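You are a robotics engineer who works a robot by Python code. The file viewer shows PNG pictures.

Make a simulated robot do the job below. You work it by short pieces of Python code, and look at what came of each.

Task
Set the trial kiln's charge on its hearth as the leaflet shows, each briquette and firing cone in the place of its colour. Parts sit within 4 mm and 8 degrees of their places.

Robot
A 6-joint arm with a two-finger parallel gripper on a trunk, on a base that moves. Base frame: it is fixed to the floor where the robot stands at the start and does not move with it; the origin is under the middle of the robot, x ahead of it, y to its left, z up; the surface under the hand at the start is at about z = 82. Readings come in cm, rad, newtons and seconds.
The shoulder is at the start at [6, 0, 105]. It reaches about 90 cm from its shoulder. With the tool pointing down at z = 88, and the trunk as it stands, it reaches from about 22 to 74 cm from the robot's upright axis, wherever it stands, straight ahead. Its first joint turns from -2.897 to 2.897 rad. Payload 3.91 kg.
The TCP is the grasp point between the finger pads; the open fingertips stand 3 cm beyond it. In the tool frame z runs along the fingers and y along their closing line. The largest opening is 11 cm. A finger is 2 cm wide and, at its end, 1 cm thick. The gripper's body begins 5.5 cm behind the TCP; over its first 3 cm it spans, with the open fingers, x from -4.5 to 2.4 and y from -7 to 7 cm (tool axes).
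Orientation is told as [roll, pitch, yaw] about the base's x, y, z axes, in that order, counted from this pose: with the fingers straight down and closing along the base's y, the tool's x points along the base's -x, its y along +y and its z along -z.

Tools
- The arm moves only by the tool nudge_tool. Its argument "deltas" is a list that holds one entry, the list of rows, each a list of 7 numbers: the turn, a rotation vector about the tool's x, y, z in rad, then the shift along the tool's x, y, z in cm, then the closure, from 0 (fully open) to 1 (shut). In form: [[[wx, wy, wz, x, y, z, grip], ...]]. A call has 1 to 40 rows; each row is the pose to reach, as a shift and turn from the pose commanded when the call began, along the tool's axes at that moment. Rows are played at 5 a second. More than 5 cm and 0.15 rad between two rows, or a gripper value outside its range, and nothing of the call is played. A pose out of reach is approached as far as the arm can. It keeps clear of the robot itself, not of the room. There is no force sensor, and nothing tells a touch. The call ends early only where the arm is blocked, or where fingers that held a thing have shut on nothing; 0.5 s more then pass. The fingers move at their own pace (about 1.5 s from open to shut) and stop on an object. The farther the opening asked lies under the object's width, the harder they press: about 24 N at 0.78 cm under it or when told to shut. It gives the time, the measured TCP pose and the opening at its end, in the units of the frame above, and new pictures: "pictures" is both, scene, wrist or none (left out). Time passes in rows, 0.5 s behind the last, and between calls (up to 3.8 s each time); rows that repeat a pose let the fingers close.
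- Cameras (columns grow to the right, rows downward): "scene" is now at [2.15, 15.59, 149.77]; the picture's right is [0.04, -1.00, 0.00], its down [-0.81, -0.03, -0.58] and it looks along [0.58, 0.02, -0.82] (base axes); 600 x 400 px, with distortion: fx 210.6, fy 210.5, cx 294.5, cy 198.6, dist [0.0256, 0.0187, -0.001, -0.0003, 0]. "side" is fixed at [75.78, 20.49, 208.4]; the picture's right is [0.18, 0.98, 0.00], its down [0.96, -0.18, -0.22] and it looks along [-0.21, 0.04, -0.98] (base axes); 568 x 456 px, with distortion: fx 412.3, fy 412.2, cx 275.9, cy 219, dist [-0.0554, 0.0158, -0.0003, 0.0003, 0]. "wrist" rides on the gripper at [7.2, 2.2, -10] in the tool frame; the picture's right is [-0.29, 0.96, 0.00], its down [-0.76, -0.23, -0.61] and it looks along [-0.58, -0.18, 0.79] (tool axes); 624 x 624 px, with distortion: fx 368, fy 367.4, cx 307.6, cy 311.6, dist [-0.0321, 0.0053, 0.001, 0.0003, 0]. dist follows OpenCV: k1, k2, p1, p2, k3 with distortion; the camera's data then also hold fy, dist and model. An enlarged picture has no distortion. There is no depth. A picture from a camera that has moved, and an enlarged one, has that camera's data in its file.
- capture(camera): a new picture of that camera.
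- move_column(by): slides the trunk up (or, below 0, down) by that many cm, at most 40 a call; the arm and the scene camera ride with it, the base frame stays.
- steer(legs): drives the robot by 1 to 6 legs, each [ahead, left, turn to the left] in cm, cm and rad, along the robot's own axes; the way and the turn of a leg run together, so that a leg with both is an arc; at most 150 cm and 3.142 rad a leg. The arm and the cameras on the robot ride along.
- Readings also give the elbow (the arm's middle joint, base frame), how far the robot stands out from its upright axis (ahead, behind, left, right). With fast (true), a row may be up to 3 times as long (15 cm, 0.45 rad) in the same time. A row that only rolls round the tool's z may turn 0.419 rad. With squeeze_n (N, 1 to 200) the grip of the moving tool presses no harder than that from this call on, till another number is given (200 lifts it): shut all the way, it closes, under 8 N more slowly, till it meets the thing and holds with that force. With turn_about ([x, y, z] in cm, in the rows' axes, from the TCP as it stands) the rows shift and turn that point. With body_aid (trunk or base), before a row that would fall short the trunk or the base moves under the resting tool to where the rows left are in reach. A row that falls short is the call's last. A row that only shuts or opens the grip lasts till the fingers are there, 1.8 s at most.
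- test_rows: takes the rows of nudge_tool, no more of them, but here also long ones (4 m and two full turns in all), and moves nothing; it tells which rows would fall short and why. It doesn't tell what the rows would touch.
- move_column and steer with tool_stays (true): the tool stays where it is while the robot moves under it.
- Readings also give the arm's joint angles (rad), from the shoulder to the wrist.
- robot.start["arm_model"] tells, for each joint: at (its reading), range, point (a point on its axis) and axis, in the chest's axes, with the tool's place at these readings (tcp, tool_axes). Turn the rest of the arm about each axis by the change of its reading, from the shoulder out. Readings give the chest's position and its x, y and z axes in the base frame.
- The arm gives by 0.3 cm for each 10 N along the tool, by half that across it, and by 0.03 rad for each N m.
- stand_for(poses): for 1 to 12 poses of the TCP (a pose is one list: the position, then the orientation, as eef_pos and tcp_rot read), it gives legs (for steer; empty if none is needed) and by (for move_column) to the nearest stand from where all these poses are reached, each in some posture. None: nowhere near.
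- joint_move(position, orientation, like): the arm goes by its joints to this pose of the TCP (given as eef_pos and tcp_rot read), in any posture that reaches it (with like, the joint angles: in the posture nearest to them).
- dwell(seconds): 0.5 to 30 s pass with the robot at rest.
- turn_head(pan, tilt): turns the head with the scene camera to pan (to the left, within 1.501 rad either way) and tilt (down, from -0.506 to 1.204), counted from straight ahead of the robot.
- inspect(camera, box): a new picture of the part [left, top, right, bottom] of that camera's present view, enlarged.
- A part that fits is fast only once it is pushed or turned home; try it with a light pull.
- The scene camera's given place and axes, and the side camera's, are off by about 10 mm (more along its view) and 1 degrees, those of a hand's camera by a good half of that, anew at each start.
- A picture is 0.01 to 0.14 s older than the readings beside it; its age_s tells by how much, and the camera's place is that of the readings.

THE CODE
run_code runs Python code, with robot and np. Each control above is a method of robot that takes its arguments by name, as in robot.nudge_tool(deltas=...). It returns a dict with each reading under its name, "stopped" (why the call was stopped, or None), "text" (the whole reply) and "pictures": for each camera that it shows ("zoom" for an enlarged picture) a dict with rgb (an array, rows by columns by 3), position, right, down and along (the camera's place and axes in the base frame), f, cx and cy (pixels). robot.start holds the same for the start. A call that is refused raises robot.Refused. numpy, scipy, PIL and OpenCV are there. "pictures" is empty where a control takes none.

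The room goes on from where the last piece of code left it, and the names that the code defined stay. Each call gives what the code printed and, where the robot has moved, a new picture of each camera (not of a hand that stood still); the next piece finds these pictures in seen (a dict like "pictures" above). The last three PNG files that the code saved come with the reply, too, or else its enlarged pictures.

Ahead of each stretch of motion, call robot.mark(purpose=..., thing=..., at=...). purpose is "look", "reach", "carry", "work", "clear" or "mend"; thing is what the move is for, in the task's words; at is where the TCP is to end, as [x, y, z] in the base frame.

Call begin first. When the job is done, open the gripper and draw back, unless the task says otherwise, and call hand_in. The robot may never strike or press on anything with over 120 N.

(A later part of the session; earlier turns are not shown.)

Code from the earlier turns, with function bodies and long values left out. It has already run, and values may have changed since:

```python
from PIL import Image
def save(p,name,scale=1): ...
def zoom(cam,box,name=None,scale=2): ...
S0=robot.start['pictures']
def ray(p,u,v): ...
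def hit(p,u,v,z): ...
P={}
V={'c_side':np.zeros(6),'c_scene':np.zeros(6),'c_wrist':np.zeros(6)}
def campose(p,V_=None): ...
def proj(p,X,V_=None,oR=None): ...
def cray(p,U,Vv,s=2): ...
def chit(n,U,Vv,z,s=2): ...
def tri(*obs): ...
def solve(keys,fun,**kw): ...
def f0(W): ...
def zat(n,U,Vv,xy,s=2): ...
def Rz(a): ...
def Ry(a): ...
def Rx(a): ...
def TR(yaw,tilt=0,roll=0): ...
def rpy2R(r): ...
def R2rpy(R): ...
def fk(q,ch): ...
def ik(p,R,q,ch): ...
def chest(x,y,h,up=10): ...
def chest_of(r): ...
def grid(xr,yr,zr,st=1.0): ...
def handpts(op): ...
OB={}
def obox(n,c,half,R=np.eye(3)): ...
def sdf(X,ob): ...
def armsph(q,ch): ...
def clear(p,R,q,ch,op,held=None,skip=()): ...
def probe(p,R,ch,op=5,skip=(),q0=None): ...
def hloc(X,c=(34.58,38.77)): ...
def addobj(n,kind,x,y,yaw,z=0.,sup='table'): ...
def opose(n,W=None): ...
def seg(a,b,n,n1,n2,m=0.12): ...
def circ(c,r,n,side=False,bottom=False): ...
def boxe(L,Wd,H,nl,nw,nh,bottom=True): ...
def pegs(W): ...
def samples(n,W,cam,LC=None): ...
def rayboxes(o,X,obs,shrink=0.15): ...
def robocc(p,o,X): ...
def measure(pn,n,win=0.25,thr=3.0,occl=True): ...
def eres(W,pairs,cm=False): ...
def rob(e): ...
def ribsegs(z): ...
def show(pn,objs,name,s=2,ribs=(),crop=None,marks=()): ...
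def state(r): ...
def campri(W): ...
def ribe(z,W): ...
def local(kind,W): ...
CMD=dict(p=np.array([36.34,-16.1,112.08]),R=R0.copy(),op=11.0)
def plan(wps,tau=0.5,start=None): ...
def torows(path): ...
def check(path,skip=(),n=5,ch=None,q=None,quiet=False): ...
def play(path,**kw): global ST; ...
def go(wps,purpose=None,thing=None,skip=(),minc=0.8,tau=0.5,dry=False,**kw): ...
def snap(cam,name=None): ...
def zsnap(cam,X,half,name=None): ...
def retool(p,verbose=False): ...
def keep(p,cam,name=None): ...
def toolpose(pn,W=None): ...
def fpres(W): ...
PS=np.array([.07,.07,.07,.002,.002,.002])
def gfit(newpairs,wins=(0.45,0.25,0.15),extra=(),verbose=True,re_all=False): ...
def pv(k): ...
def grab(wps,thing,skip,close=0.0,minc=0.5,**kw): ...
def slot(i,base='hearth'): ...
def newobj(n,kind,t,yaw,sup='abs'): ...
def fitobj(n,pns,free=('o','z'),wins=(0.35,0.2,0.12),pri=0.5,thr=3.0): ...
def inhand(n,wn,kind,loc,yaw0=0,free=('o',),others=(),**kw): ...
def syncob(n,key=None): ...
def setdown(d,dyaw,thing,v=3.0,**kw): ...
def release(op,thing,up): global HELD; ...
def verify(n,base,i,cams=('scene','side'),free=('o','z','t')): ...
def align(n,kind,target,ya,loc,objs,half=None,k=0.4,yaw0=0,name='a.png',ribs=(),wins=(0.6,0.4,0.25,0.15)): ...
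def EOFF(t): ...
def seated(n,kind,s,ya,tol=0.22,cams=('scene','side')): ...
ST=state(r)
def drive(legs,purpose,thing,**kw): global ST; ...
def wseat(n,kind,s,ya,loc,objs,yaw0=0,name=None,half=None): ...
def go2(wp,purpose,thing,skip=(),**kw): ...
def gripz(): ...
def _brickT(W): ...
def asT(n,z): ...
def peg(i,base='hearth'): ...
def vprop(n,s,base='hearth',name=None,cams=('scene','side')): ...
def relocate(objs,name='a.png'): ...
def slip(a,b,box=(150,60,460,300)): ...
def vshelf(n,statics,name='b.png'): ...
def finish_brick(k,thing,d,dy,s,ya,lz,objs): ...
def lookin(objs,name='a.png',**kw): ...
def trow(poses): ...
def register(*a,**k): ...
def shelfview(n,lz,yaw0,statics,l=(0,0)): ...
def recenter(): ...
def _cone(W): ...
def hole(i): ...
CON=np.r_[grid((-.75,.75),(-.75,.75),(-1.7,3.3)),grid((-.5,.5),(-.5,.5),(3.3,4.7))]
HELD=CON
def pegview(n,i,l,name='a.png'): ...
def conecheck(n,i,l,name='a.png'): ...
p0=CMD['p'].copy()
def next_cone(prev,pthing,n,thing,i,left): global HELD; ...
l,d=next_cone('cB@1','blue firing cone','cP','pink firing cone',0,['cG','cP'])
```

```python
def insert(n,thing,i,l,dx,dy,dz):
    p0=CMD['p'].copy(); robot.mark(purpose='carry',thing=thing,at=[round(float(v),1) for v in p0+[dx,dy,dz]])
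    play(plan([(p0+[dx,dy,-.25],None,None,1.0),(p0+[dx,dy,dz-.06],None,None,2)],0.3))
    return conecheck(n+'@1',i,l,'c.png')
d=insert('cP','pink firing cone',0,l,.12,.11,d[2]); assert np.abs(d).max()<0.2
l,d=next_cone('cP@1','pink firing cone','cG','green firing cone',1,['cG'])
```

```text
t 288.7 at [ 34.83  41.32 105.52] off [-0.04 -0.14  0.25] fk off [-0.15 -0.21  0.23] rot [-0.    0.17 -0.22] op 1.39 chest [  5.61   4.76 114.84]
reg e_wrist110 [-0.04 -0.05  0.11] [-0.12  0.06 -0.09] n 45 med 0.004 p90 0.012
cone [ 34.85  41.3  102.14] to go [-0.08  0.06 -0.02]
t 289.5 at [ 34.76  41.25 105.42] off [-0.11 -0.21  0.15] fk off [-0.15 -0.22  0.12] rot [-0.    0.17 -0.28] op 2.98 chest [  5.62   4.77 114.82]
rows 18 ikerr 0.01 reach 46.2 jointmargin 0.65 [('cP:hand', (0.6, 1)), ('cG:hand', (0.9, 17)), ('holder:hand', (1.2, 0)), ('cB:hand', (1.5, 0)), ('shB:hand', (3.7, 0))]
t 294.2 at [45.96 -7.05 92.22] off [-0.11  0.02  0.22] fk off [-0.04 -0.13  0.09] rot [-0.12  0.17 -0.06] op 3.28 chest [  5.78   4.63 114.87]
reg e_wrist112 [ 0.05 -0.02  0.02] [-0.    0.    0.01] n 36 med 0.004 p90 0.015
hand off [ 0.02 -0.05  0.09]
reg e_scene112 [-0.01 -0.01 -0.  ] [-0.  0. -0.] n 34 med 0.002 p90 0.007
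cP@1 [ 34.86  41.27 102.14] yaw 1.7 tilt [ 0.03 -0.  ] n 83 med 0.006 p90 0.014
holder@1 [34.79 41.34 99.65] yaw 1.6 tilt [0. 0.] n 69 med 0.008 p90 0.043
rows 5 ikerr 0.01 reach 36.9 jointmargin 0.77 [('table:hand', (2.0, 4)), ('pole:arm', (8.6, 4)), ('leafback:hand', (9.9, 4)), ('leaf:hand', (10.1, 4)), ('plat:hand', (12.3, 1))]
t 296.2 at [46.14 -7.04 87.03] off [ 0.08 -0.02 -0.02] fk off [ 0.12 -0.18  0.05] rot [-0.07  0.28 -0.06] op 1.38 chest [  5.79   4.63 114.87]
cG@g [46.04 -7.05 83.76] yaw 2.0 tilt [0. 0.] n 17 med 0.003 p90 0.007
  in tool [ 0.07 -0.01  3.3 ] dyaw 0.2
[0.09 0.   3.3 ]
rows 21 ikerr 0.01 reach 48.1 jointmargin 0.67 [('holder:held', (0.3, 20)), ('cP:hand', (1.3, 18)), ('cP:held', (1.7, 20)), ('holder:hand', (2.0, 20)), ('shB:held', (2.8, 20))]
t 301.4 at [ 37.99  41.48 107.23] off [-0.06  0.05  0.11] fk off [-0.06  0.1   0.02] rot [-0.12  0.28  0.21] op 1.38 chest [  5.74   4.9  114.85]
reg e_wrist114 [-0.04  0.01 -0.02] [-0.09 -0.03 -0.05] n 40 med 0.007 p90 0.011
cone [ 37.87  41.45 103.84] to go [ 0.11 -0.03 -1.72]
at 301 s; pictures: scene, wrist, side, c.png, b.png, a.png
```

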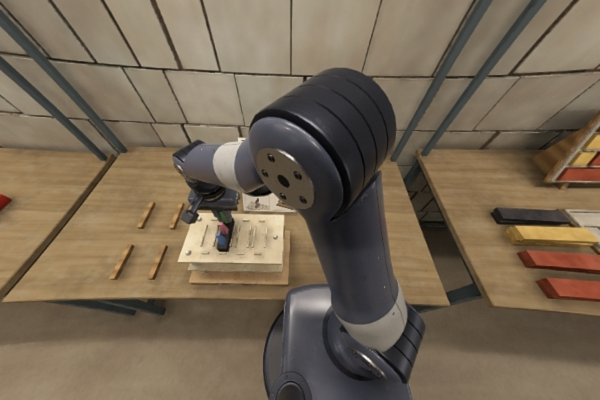

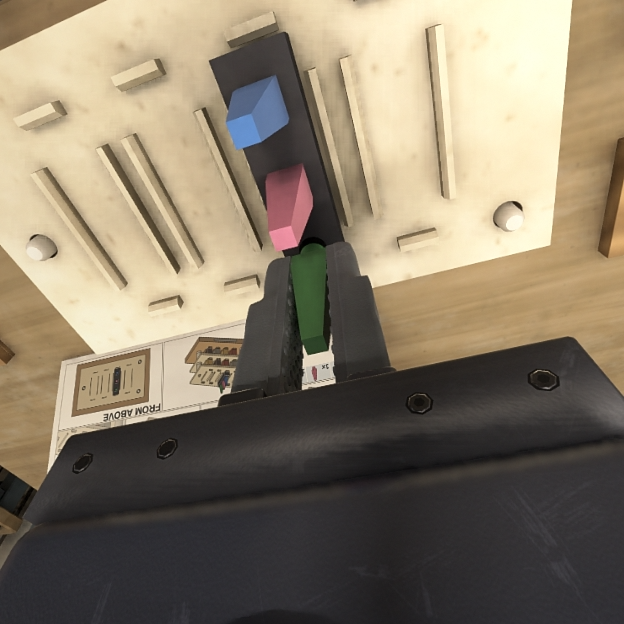

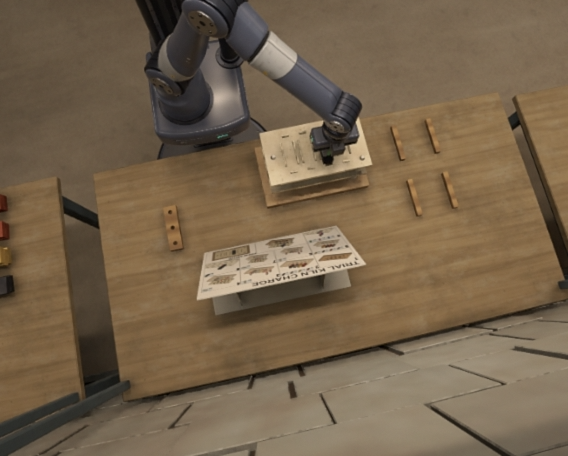

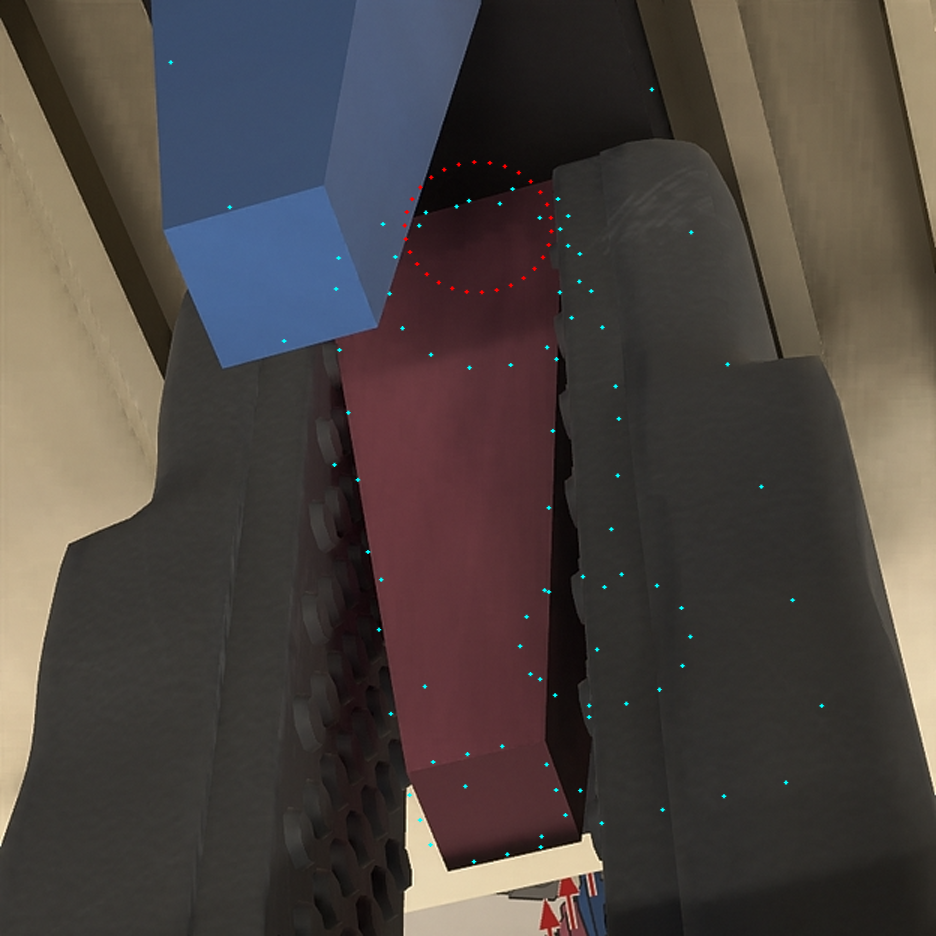

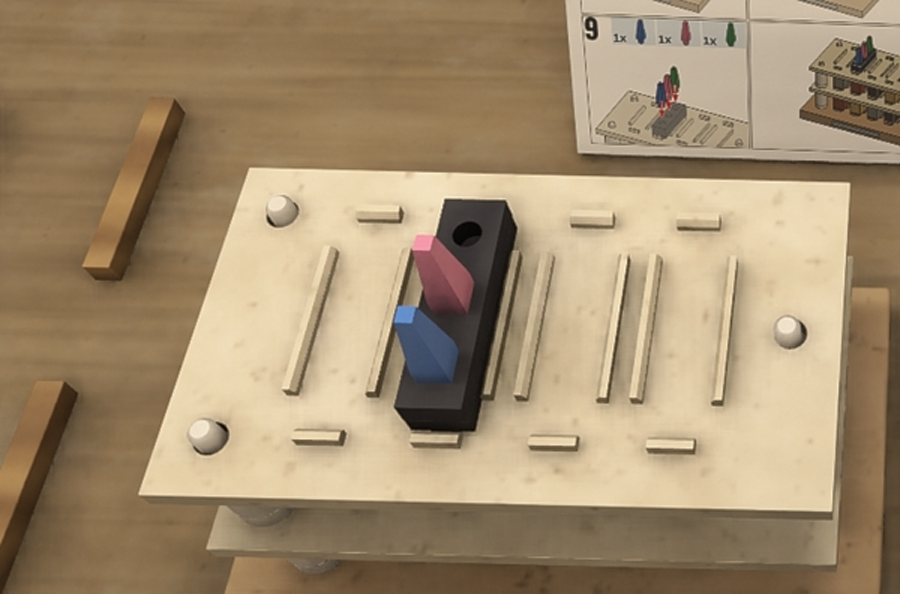

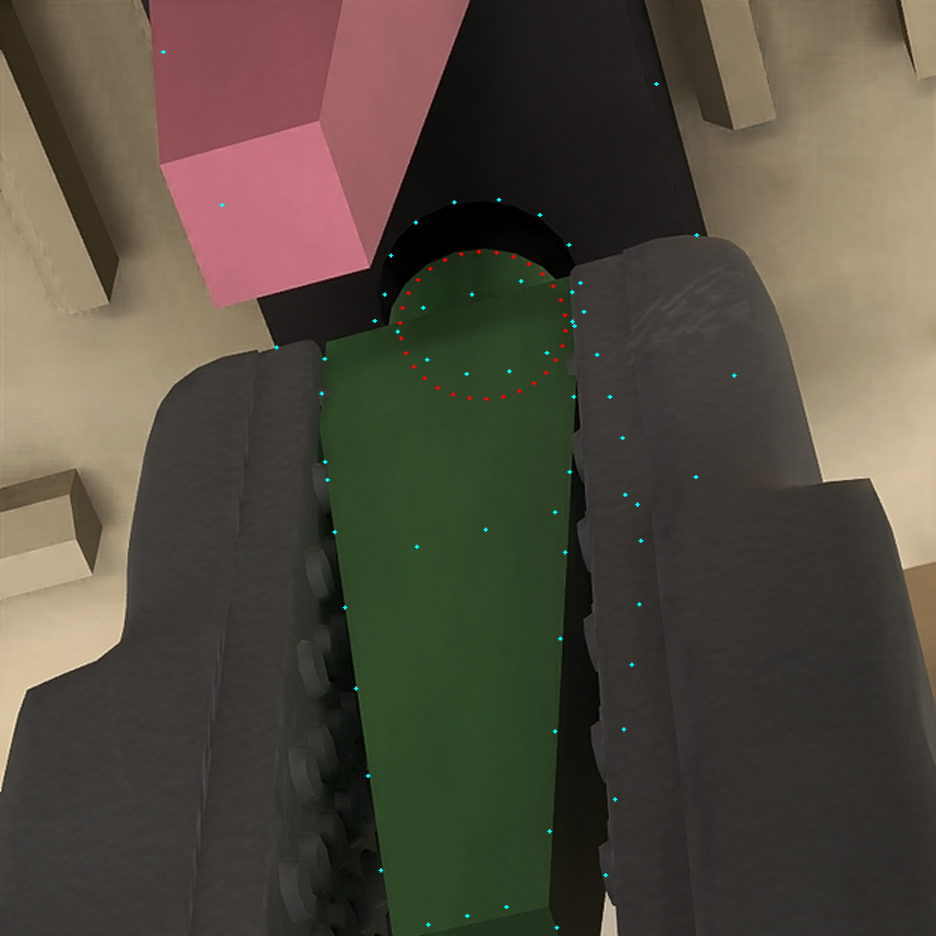

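```python
d=insert('cG','green firing cone',1,l,.03,0,d[2]); assert np.abs(d).max()<0.2
release(3.0,'green firing cone',7); syncob('cG@1'); p0=CMD['p']
r=go2([(p0+[0,0,7],None,None,14),(p0+[1,-4,9],None,4.5,20),([42,2,116],None,11,23)],'clear','green firing cone',minc=0.5)
c=hole(0)[0]; pns=[zsnap('scene',c+[0,-2,-4],18),zsnap('side',c+[0,-2,-2],18)]; register(pns[0],['hearth','shA@1'],wins=(.3,.15),pri=(.1,.1,.1,.001,.001,.001))
H,RH=opose('hearth'); top=2.98+2*(6.15+1.2)
for n,loc in (('shA@1',[0,0,2.98+6.15]),('shB@1',[0,0,top-1.2]),('holder@1',[0,2.5,top]),('cB@1',[-3.2,2.5,top+2.5]),('cP@1',[0,2.5,top+2.5]),('cG@1',[3.2,2.5,top+2.5])):
    try: fitobj(n,pns,('o',) if n=='shA@1' else ('o','z','t'),wins=(.2,.12,.1))
    except Exception as ex: print(n,'not seen')
    print('    off nominal',RH.T@(opose(n)[0]-H)-loc)
for n,loc in [(n,[0,7.5-5*i]) for row in (['r1@1','y2@1','g2@1','b2@1'],['g1@1','r2@1','b1@1','y1@1']) for i,n in enumerate(row)]+[(n,pegs(V)[i]) for row in (['p1@1','p2@1','p3@1'],['p5@1','p6@1','p4@1']) for i,n in enumerate(row)]: print(n,(RH.T@(opose(n)[0]-H))[:2]-loc)
show(pns[0],[],'a.png'); show(pns[1],[],'b.png')
now=robot.capture(camera='side')['pictures']['side']['rgb']; Image.fromarray(((now.astype(float)+S0['side']['rgb'])/2).astype(np.uint8)).resize((1136,912),Image.LANCZOS).save('c.png')
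```

```text
t 303.0 at [ 38.1   41.22 105.47] off [ 0.02 -0.21  0.13] fk off [0.01 0.03 0.15] rot [0.1  0.35 0.32] op 1.38 chest [  5.73   4.93 114.85]
reg e_wrist115 [-0.07  0.02  0.16] [-0.12 -0.04 -0.09] n 38 med 0.006 p90 0.015
cone [ 37.96  41.34 102.29] to go [ 0.02  0.09 -0.18]
t 303.5 at [ 38.04  41.29 105.42] off [-0.04 -0.14  0.08] fk off [ 0.11 -0.11  0.09] rot [0.16 0.46 0.15] op 2.99 chest [  5.74   4.91 114.84]
rows 13 ikerr 0.00 reach 47.8 jointmargin 0.78 [('cG:hand', (0.6, 0)), ('holder:hand', (1.3, 0)), ('cP:hand', (1.5, 0)), ('shB:hand', (3.8, 0)), ('cB:hand', (4.6, 0))]
t 307.1 at [ 42.03   2.09 115.98] off [ 0.03  0.09 -0.02] fk off [-0.02  0.14  0.05] rot [-0.06  0.23 -0.14] op 10.8 chest [  5.68   4.72 114.91]
reg e_scene117 [-0.   -0.02 -0.02] [-0.    0.01 -0.02] n 17 med 0.005 p90 0.011
shA@1 not seen
    off nominal [ 0.03 -0.06  0.01]
shB@1 [34.79 38.9  98.41] yaw 1.7 tilt [-0.08 -0.05] n 66 med 0.012 p90 0.019
    off nominal [ 0.06 -0.09  0.04]
holder@1 [34.79 41.21 99.67] yaw 1.8 tilt [-2.25 -0.07] n 37 med 0.013 p90 0.027
    off nominal [ 0.12 -0.28  0.1 ]
cB@1 [ 31.68  41.15 102.17] yaw 2.3 tilt [-0.03 -0.08] n 81 med 0.011 p90 0.037
    off nominal [ 0.21 -0.24  0.11]
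cP@1 [ 34.87  41.24 102.18] yaw 1.7 tilt [ 0.04 -0.21] n 77 med 0.016 p90 0.038
    off nominal [ 0.2  -0.25  0.11]
cG@1 [ 38.04  41.33 102.17] yaw 2.7 tilt [0.12 0.12] n 80 med 0.012 p90 0.028
    off nominal [ 0.17 -0.24  0.1 ]
r1@1 [0.15 0.  ]
y2@1 [ 0.04 -0.06]
g2@1 [ 0.08 -0.03]
b2@1 [0.02 0.13]
g1@1 [0.02 0.02]
r2@1 [ 0.05 -0.01]
b1@1 [ 0.06 -0.1 ]
y1@1 [ 0.02 -0.11]
p1@1 [ 0.02 -0.08]
p2@1 [0.06 0.04]
p3@1 [0.01 0.05]
p5@1 [ 0.04 -0.15]
p6@1 [0.07 0.07]
p4@1 [0.01 0.12]
at 307 s; pictures: scene, wrist, side, a.png, b.png, c.png
```

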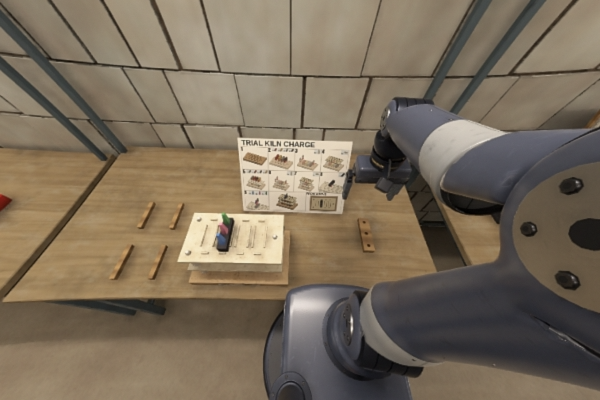

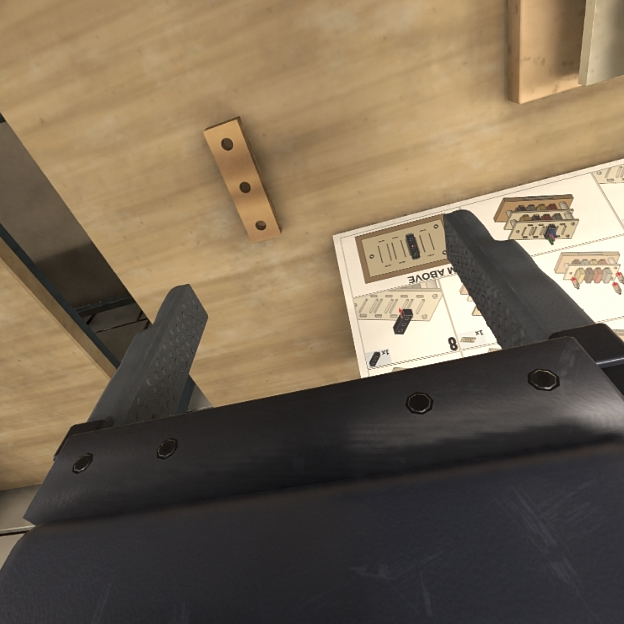

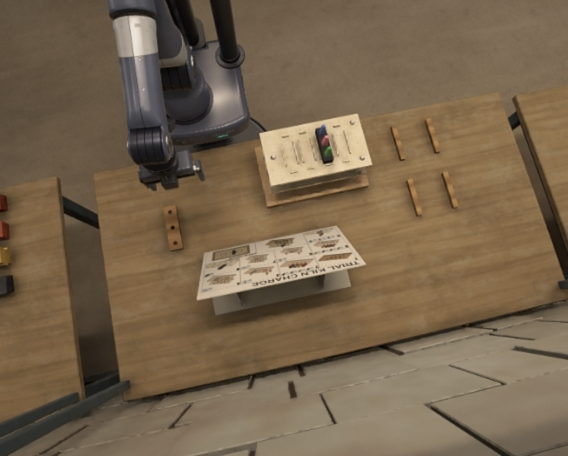

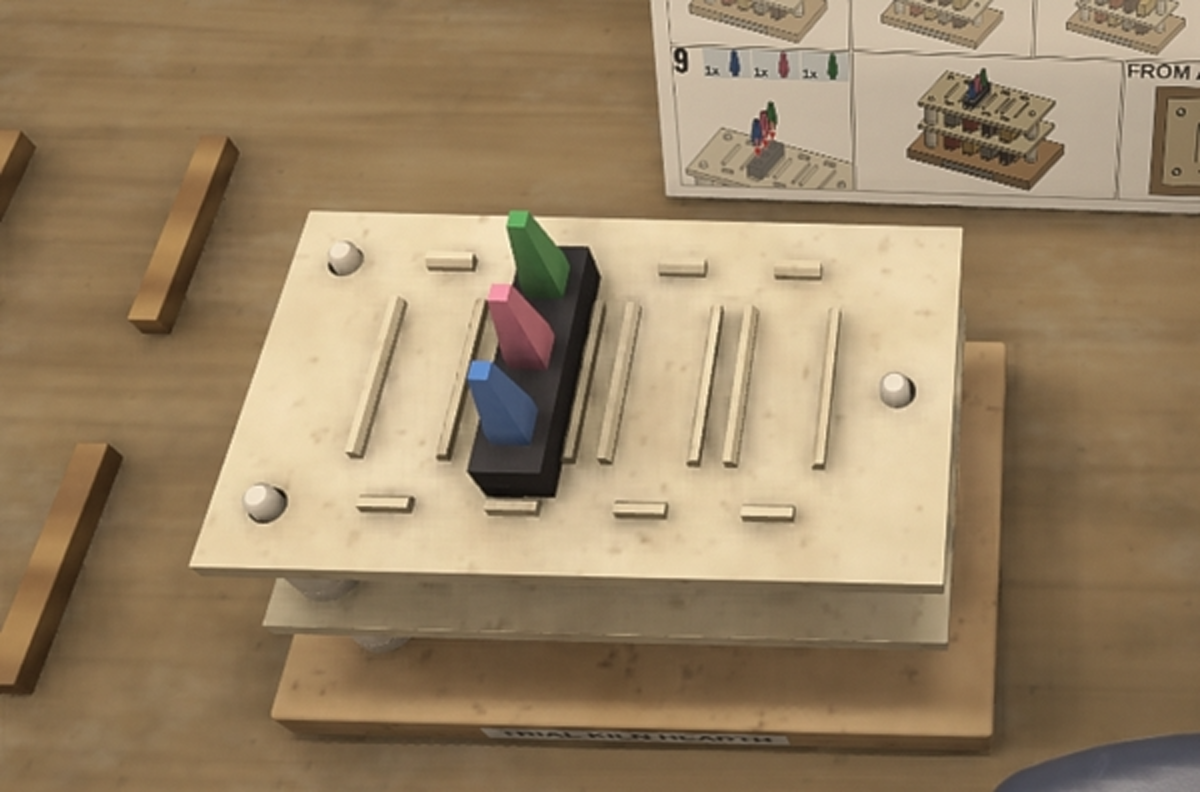

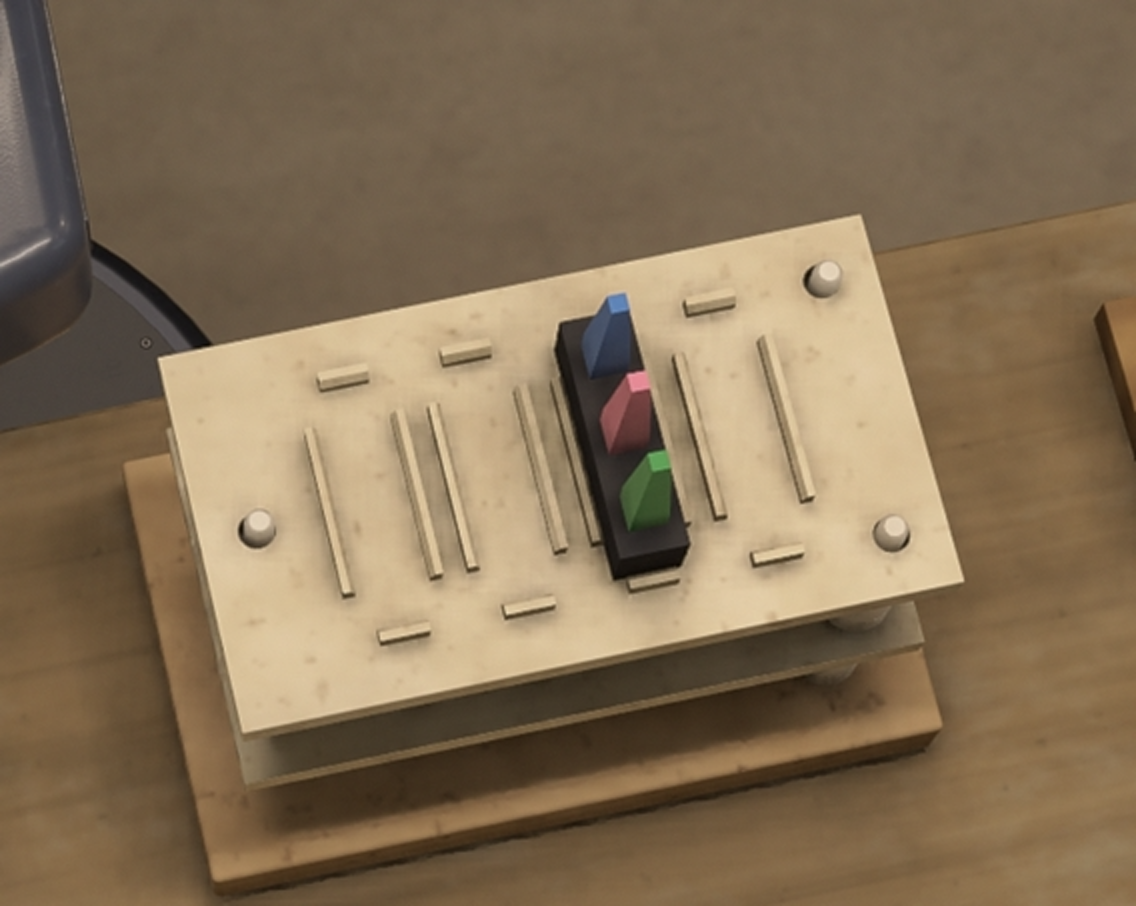

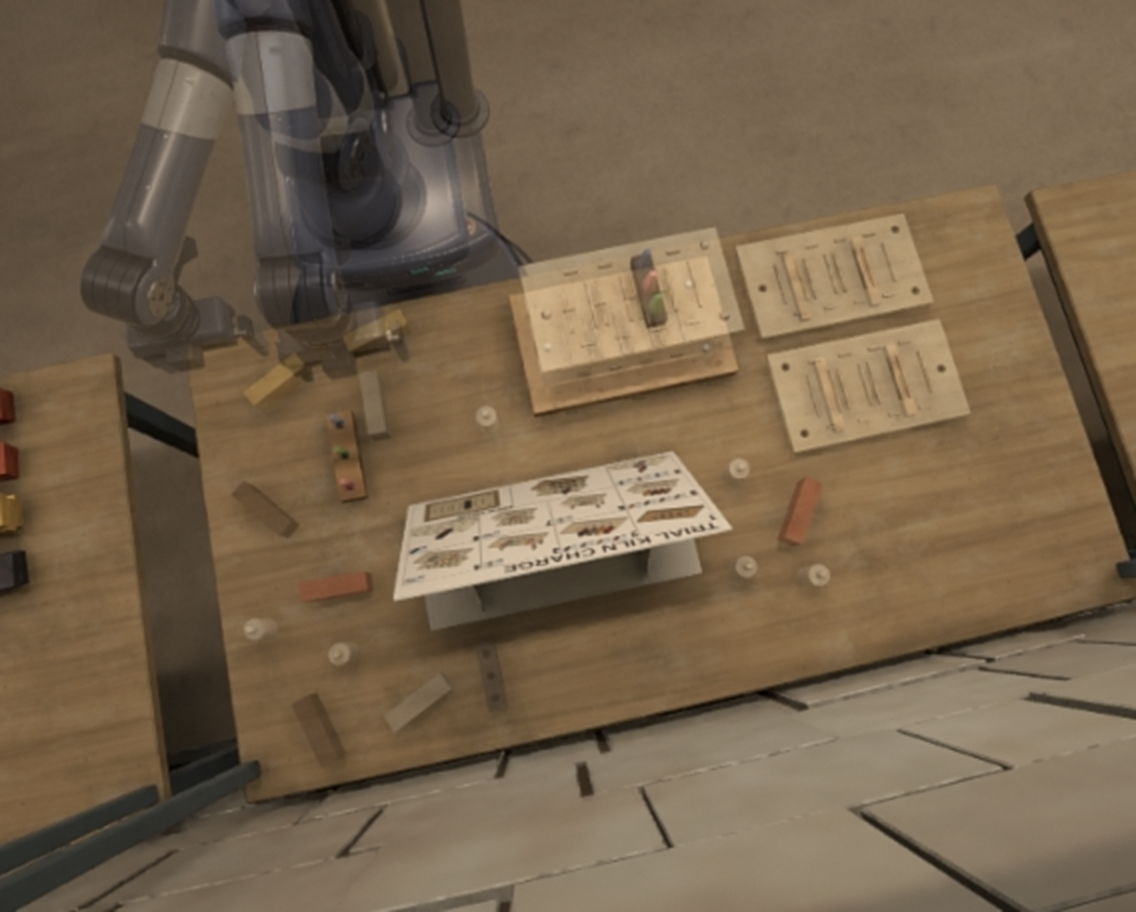

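```python
pz=[zsnap('scene',c+[0,0,1],7),zsnap('side',c+[0,0,1],8),zsnap('scene',[27,45,85],13),zsnap('scene',[32,26,85],13),zsnap('side',[42,47,85],13),zsnap('side',[38,27,85],13)]+pns
addobj('hearth@2','hearth',*V['o_hearth'][:2],np.degrees(V['o_hearth'][2]))
ns=['hearth@2','shB@1','holder@1','cB@1','cP@1','cG@1']
for n in ns: V['t_'+n][:]=0
prs=[(a,b) for a in pz for b in ns]; k=P[pz[0]]['pose']
for win in (.2,.12,.1):
    for pr in prs: measure(*pr,win=win)
    ks=['o_'+n for n in ns]+['z_'+n for n in ns[1:]]
    solve(ks+[k],lambda W:np.r_[rob(eres(W,prs)),W[k]/(PS*.7)],max_nfev=10)
pv('o_hearth'); pv('o_hearth@2'); pv(k)
H,RH=opose('hearth@2')
for n,loc in (('shB@1',[0,0,16.55]),('holder@1',[0,2.5,17.75]),('cB@1',[-3.2,2.5,20.25]),('cP@1',[0,2.5,20.25]),('cG@1',[3.2,2.5,20.25])):
    e=RH.T@(opose(n)[0]-H)-loc; print(n,e,'%.1f mm'%(10*np.linalg.norm(e)),'yaw %.1f'%np.degrees(V['o_'+n][2]-V['o_hearth@2'][2]))
show(pz[0],ns[2:],'a.png'); show(pz[1],ns[2:],'b.png')
```

```text
o_hearth [34.73 38.98  1.63]
o_hearth@2 [34.77 39.02  1.63]
e_scene117 [ 0.01  0.05 -0.02 -0.01 -0.02 -0.01]
shB@1 [ 0.04 -0.12  0.  ] 1.3 mm yaw 0.1
holder@1 [ 0.1  -0.18  0.09] 2.3 mm yaw 0.1
cB@1 [ 0.17 -0.26  0.07] 3.2 mm yaw 0.2
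cP@1 [ 0.16 -0.27  0.08] 3.2 mm yaw -0.0
cG@1 [ 0.15 -0.26  0.07] 3.1 mm yaw 0.4
at 307 s; pictures: a.png, b.png
```

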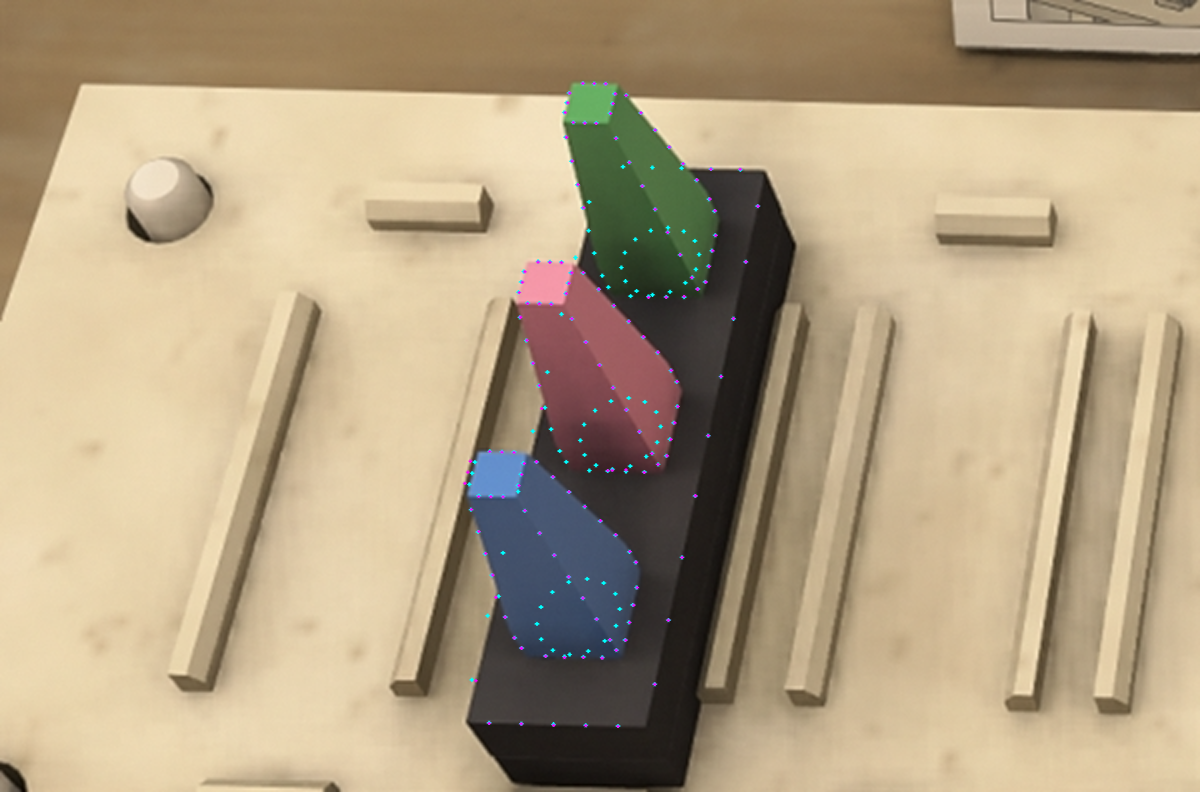

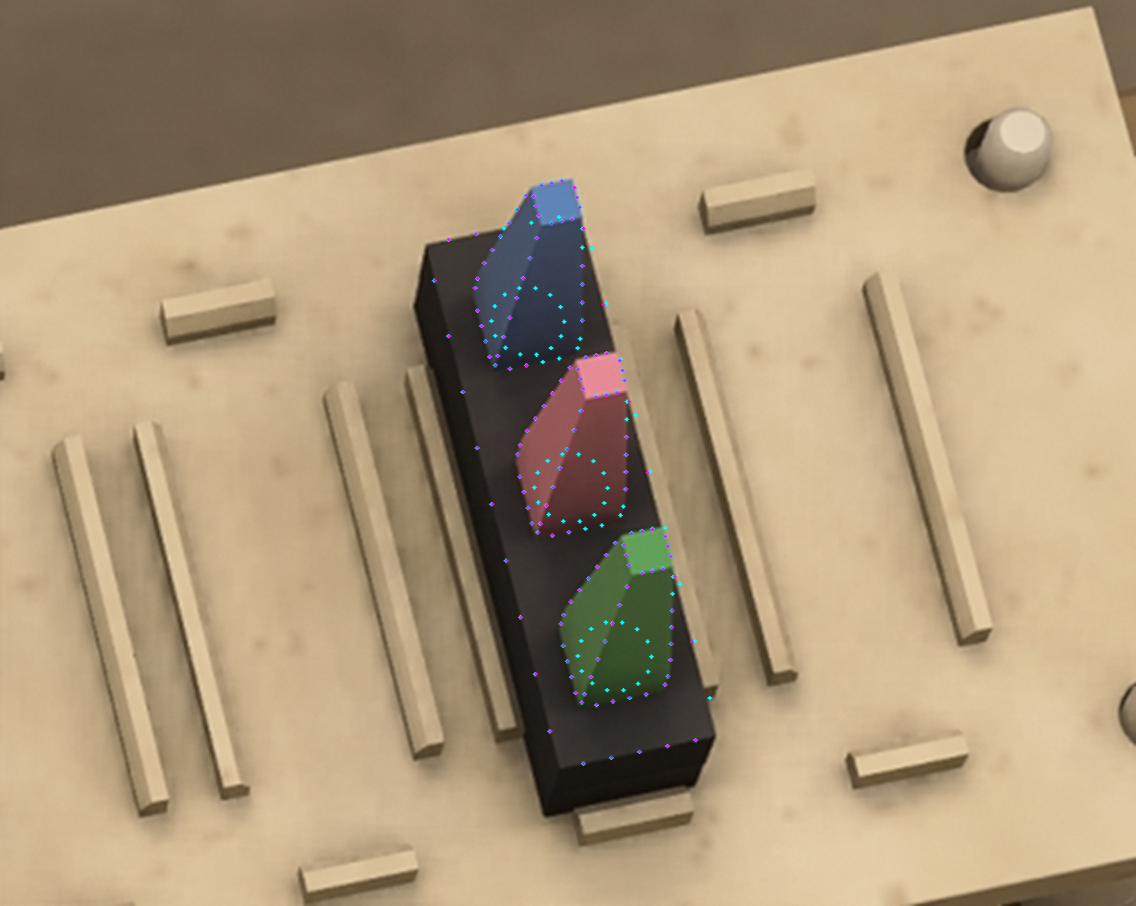

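Request:
hand_in()

```text
Handed in.
```

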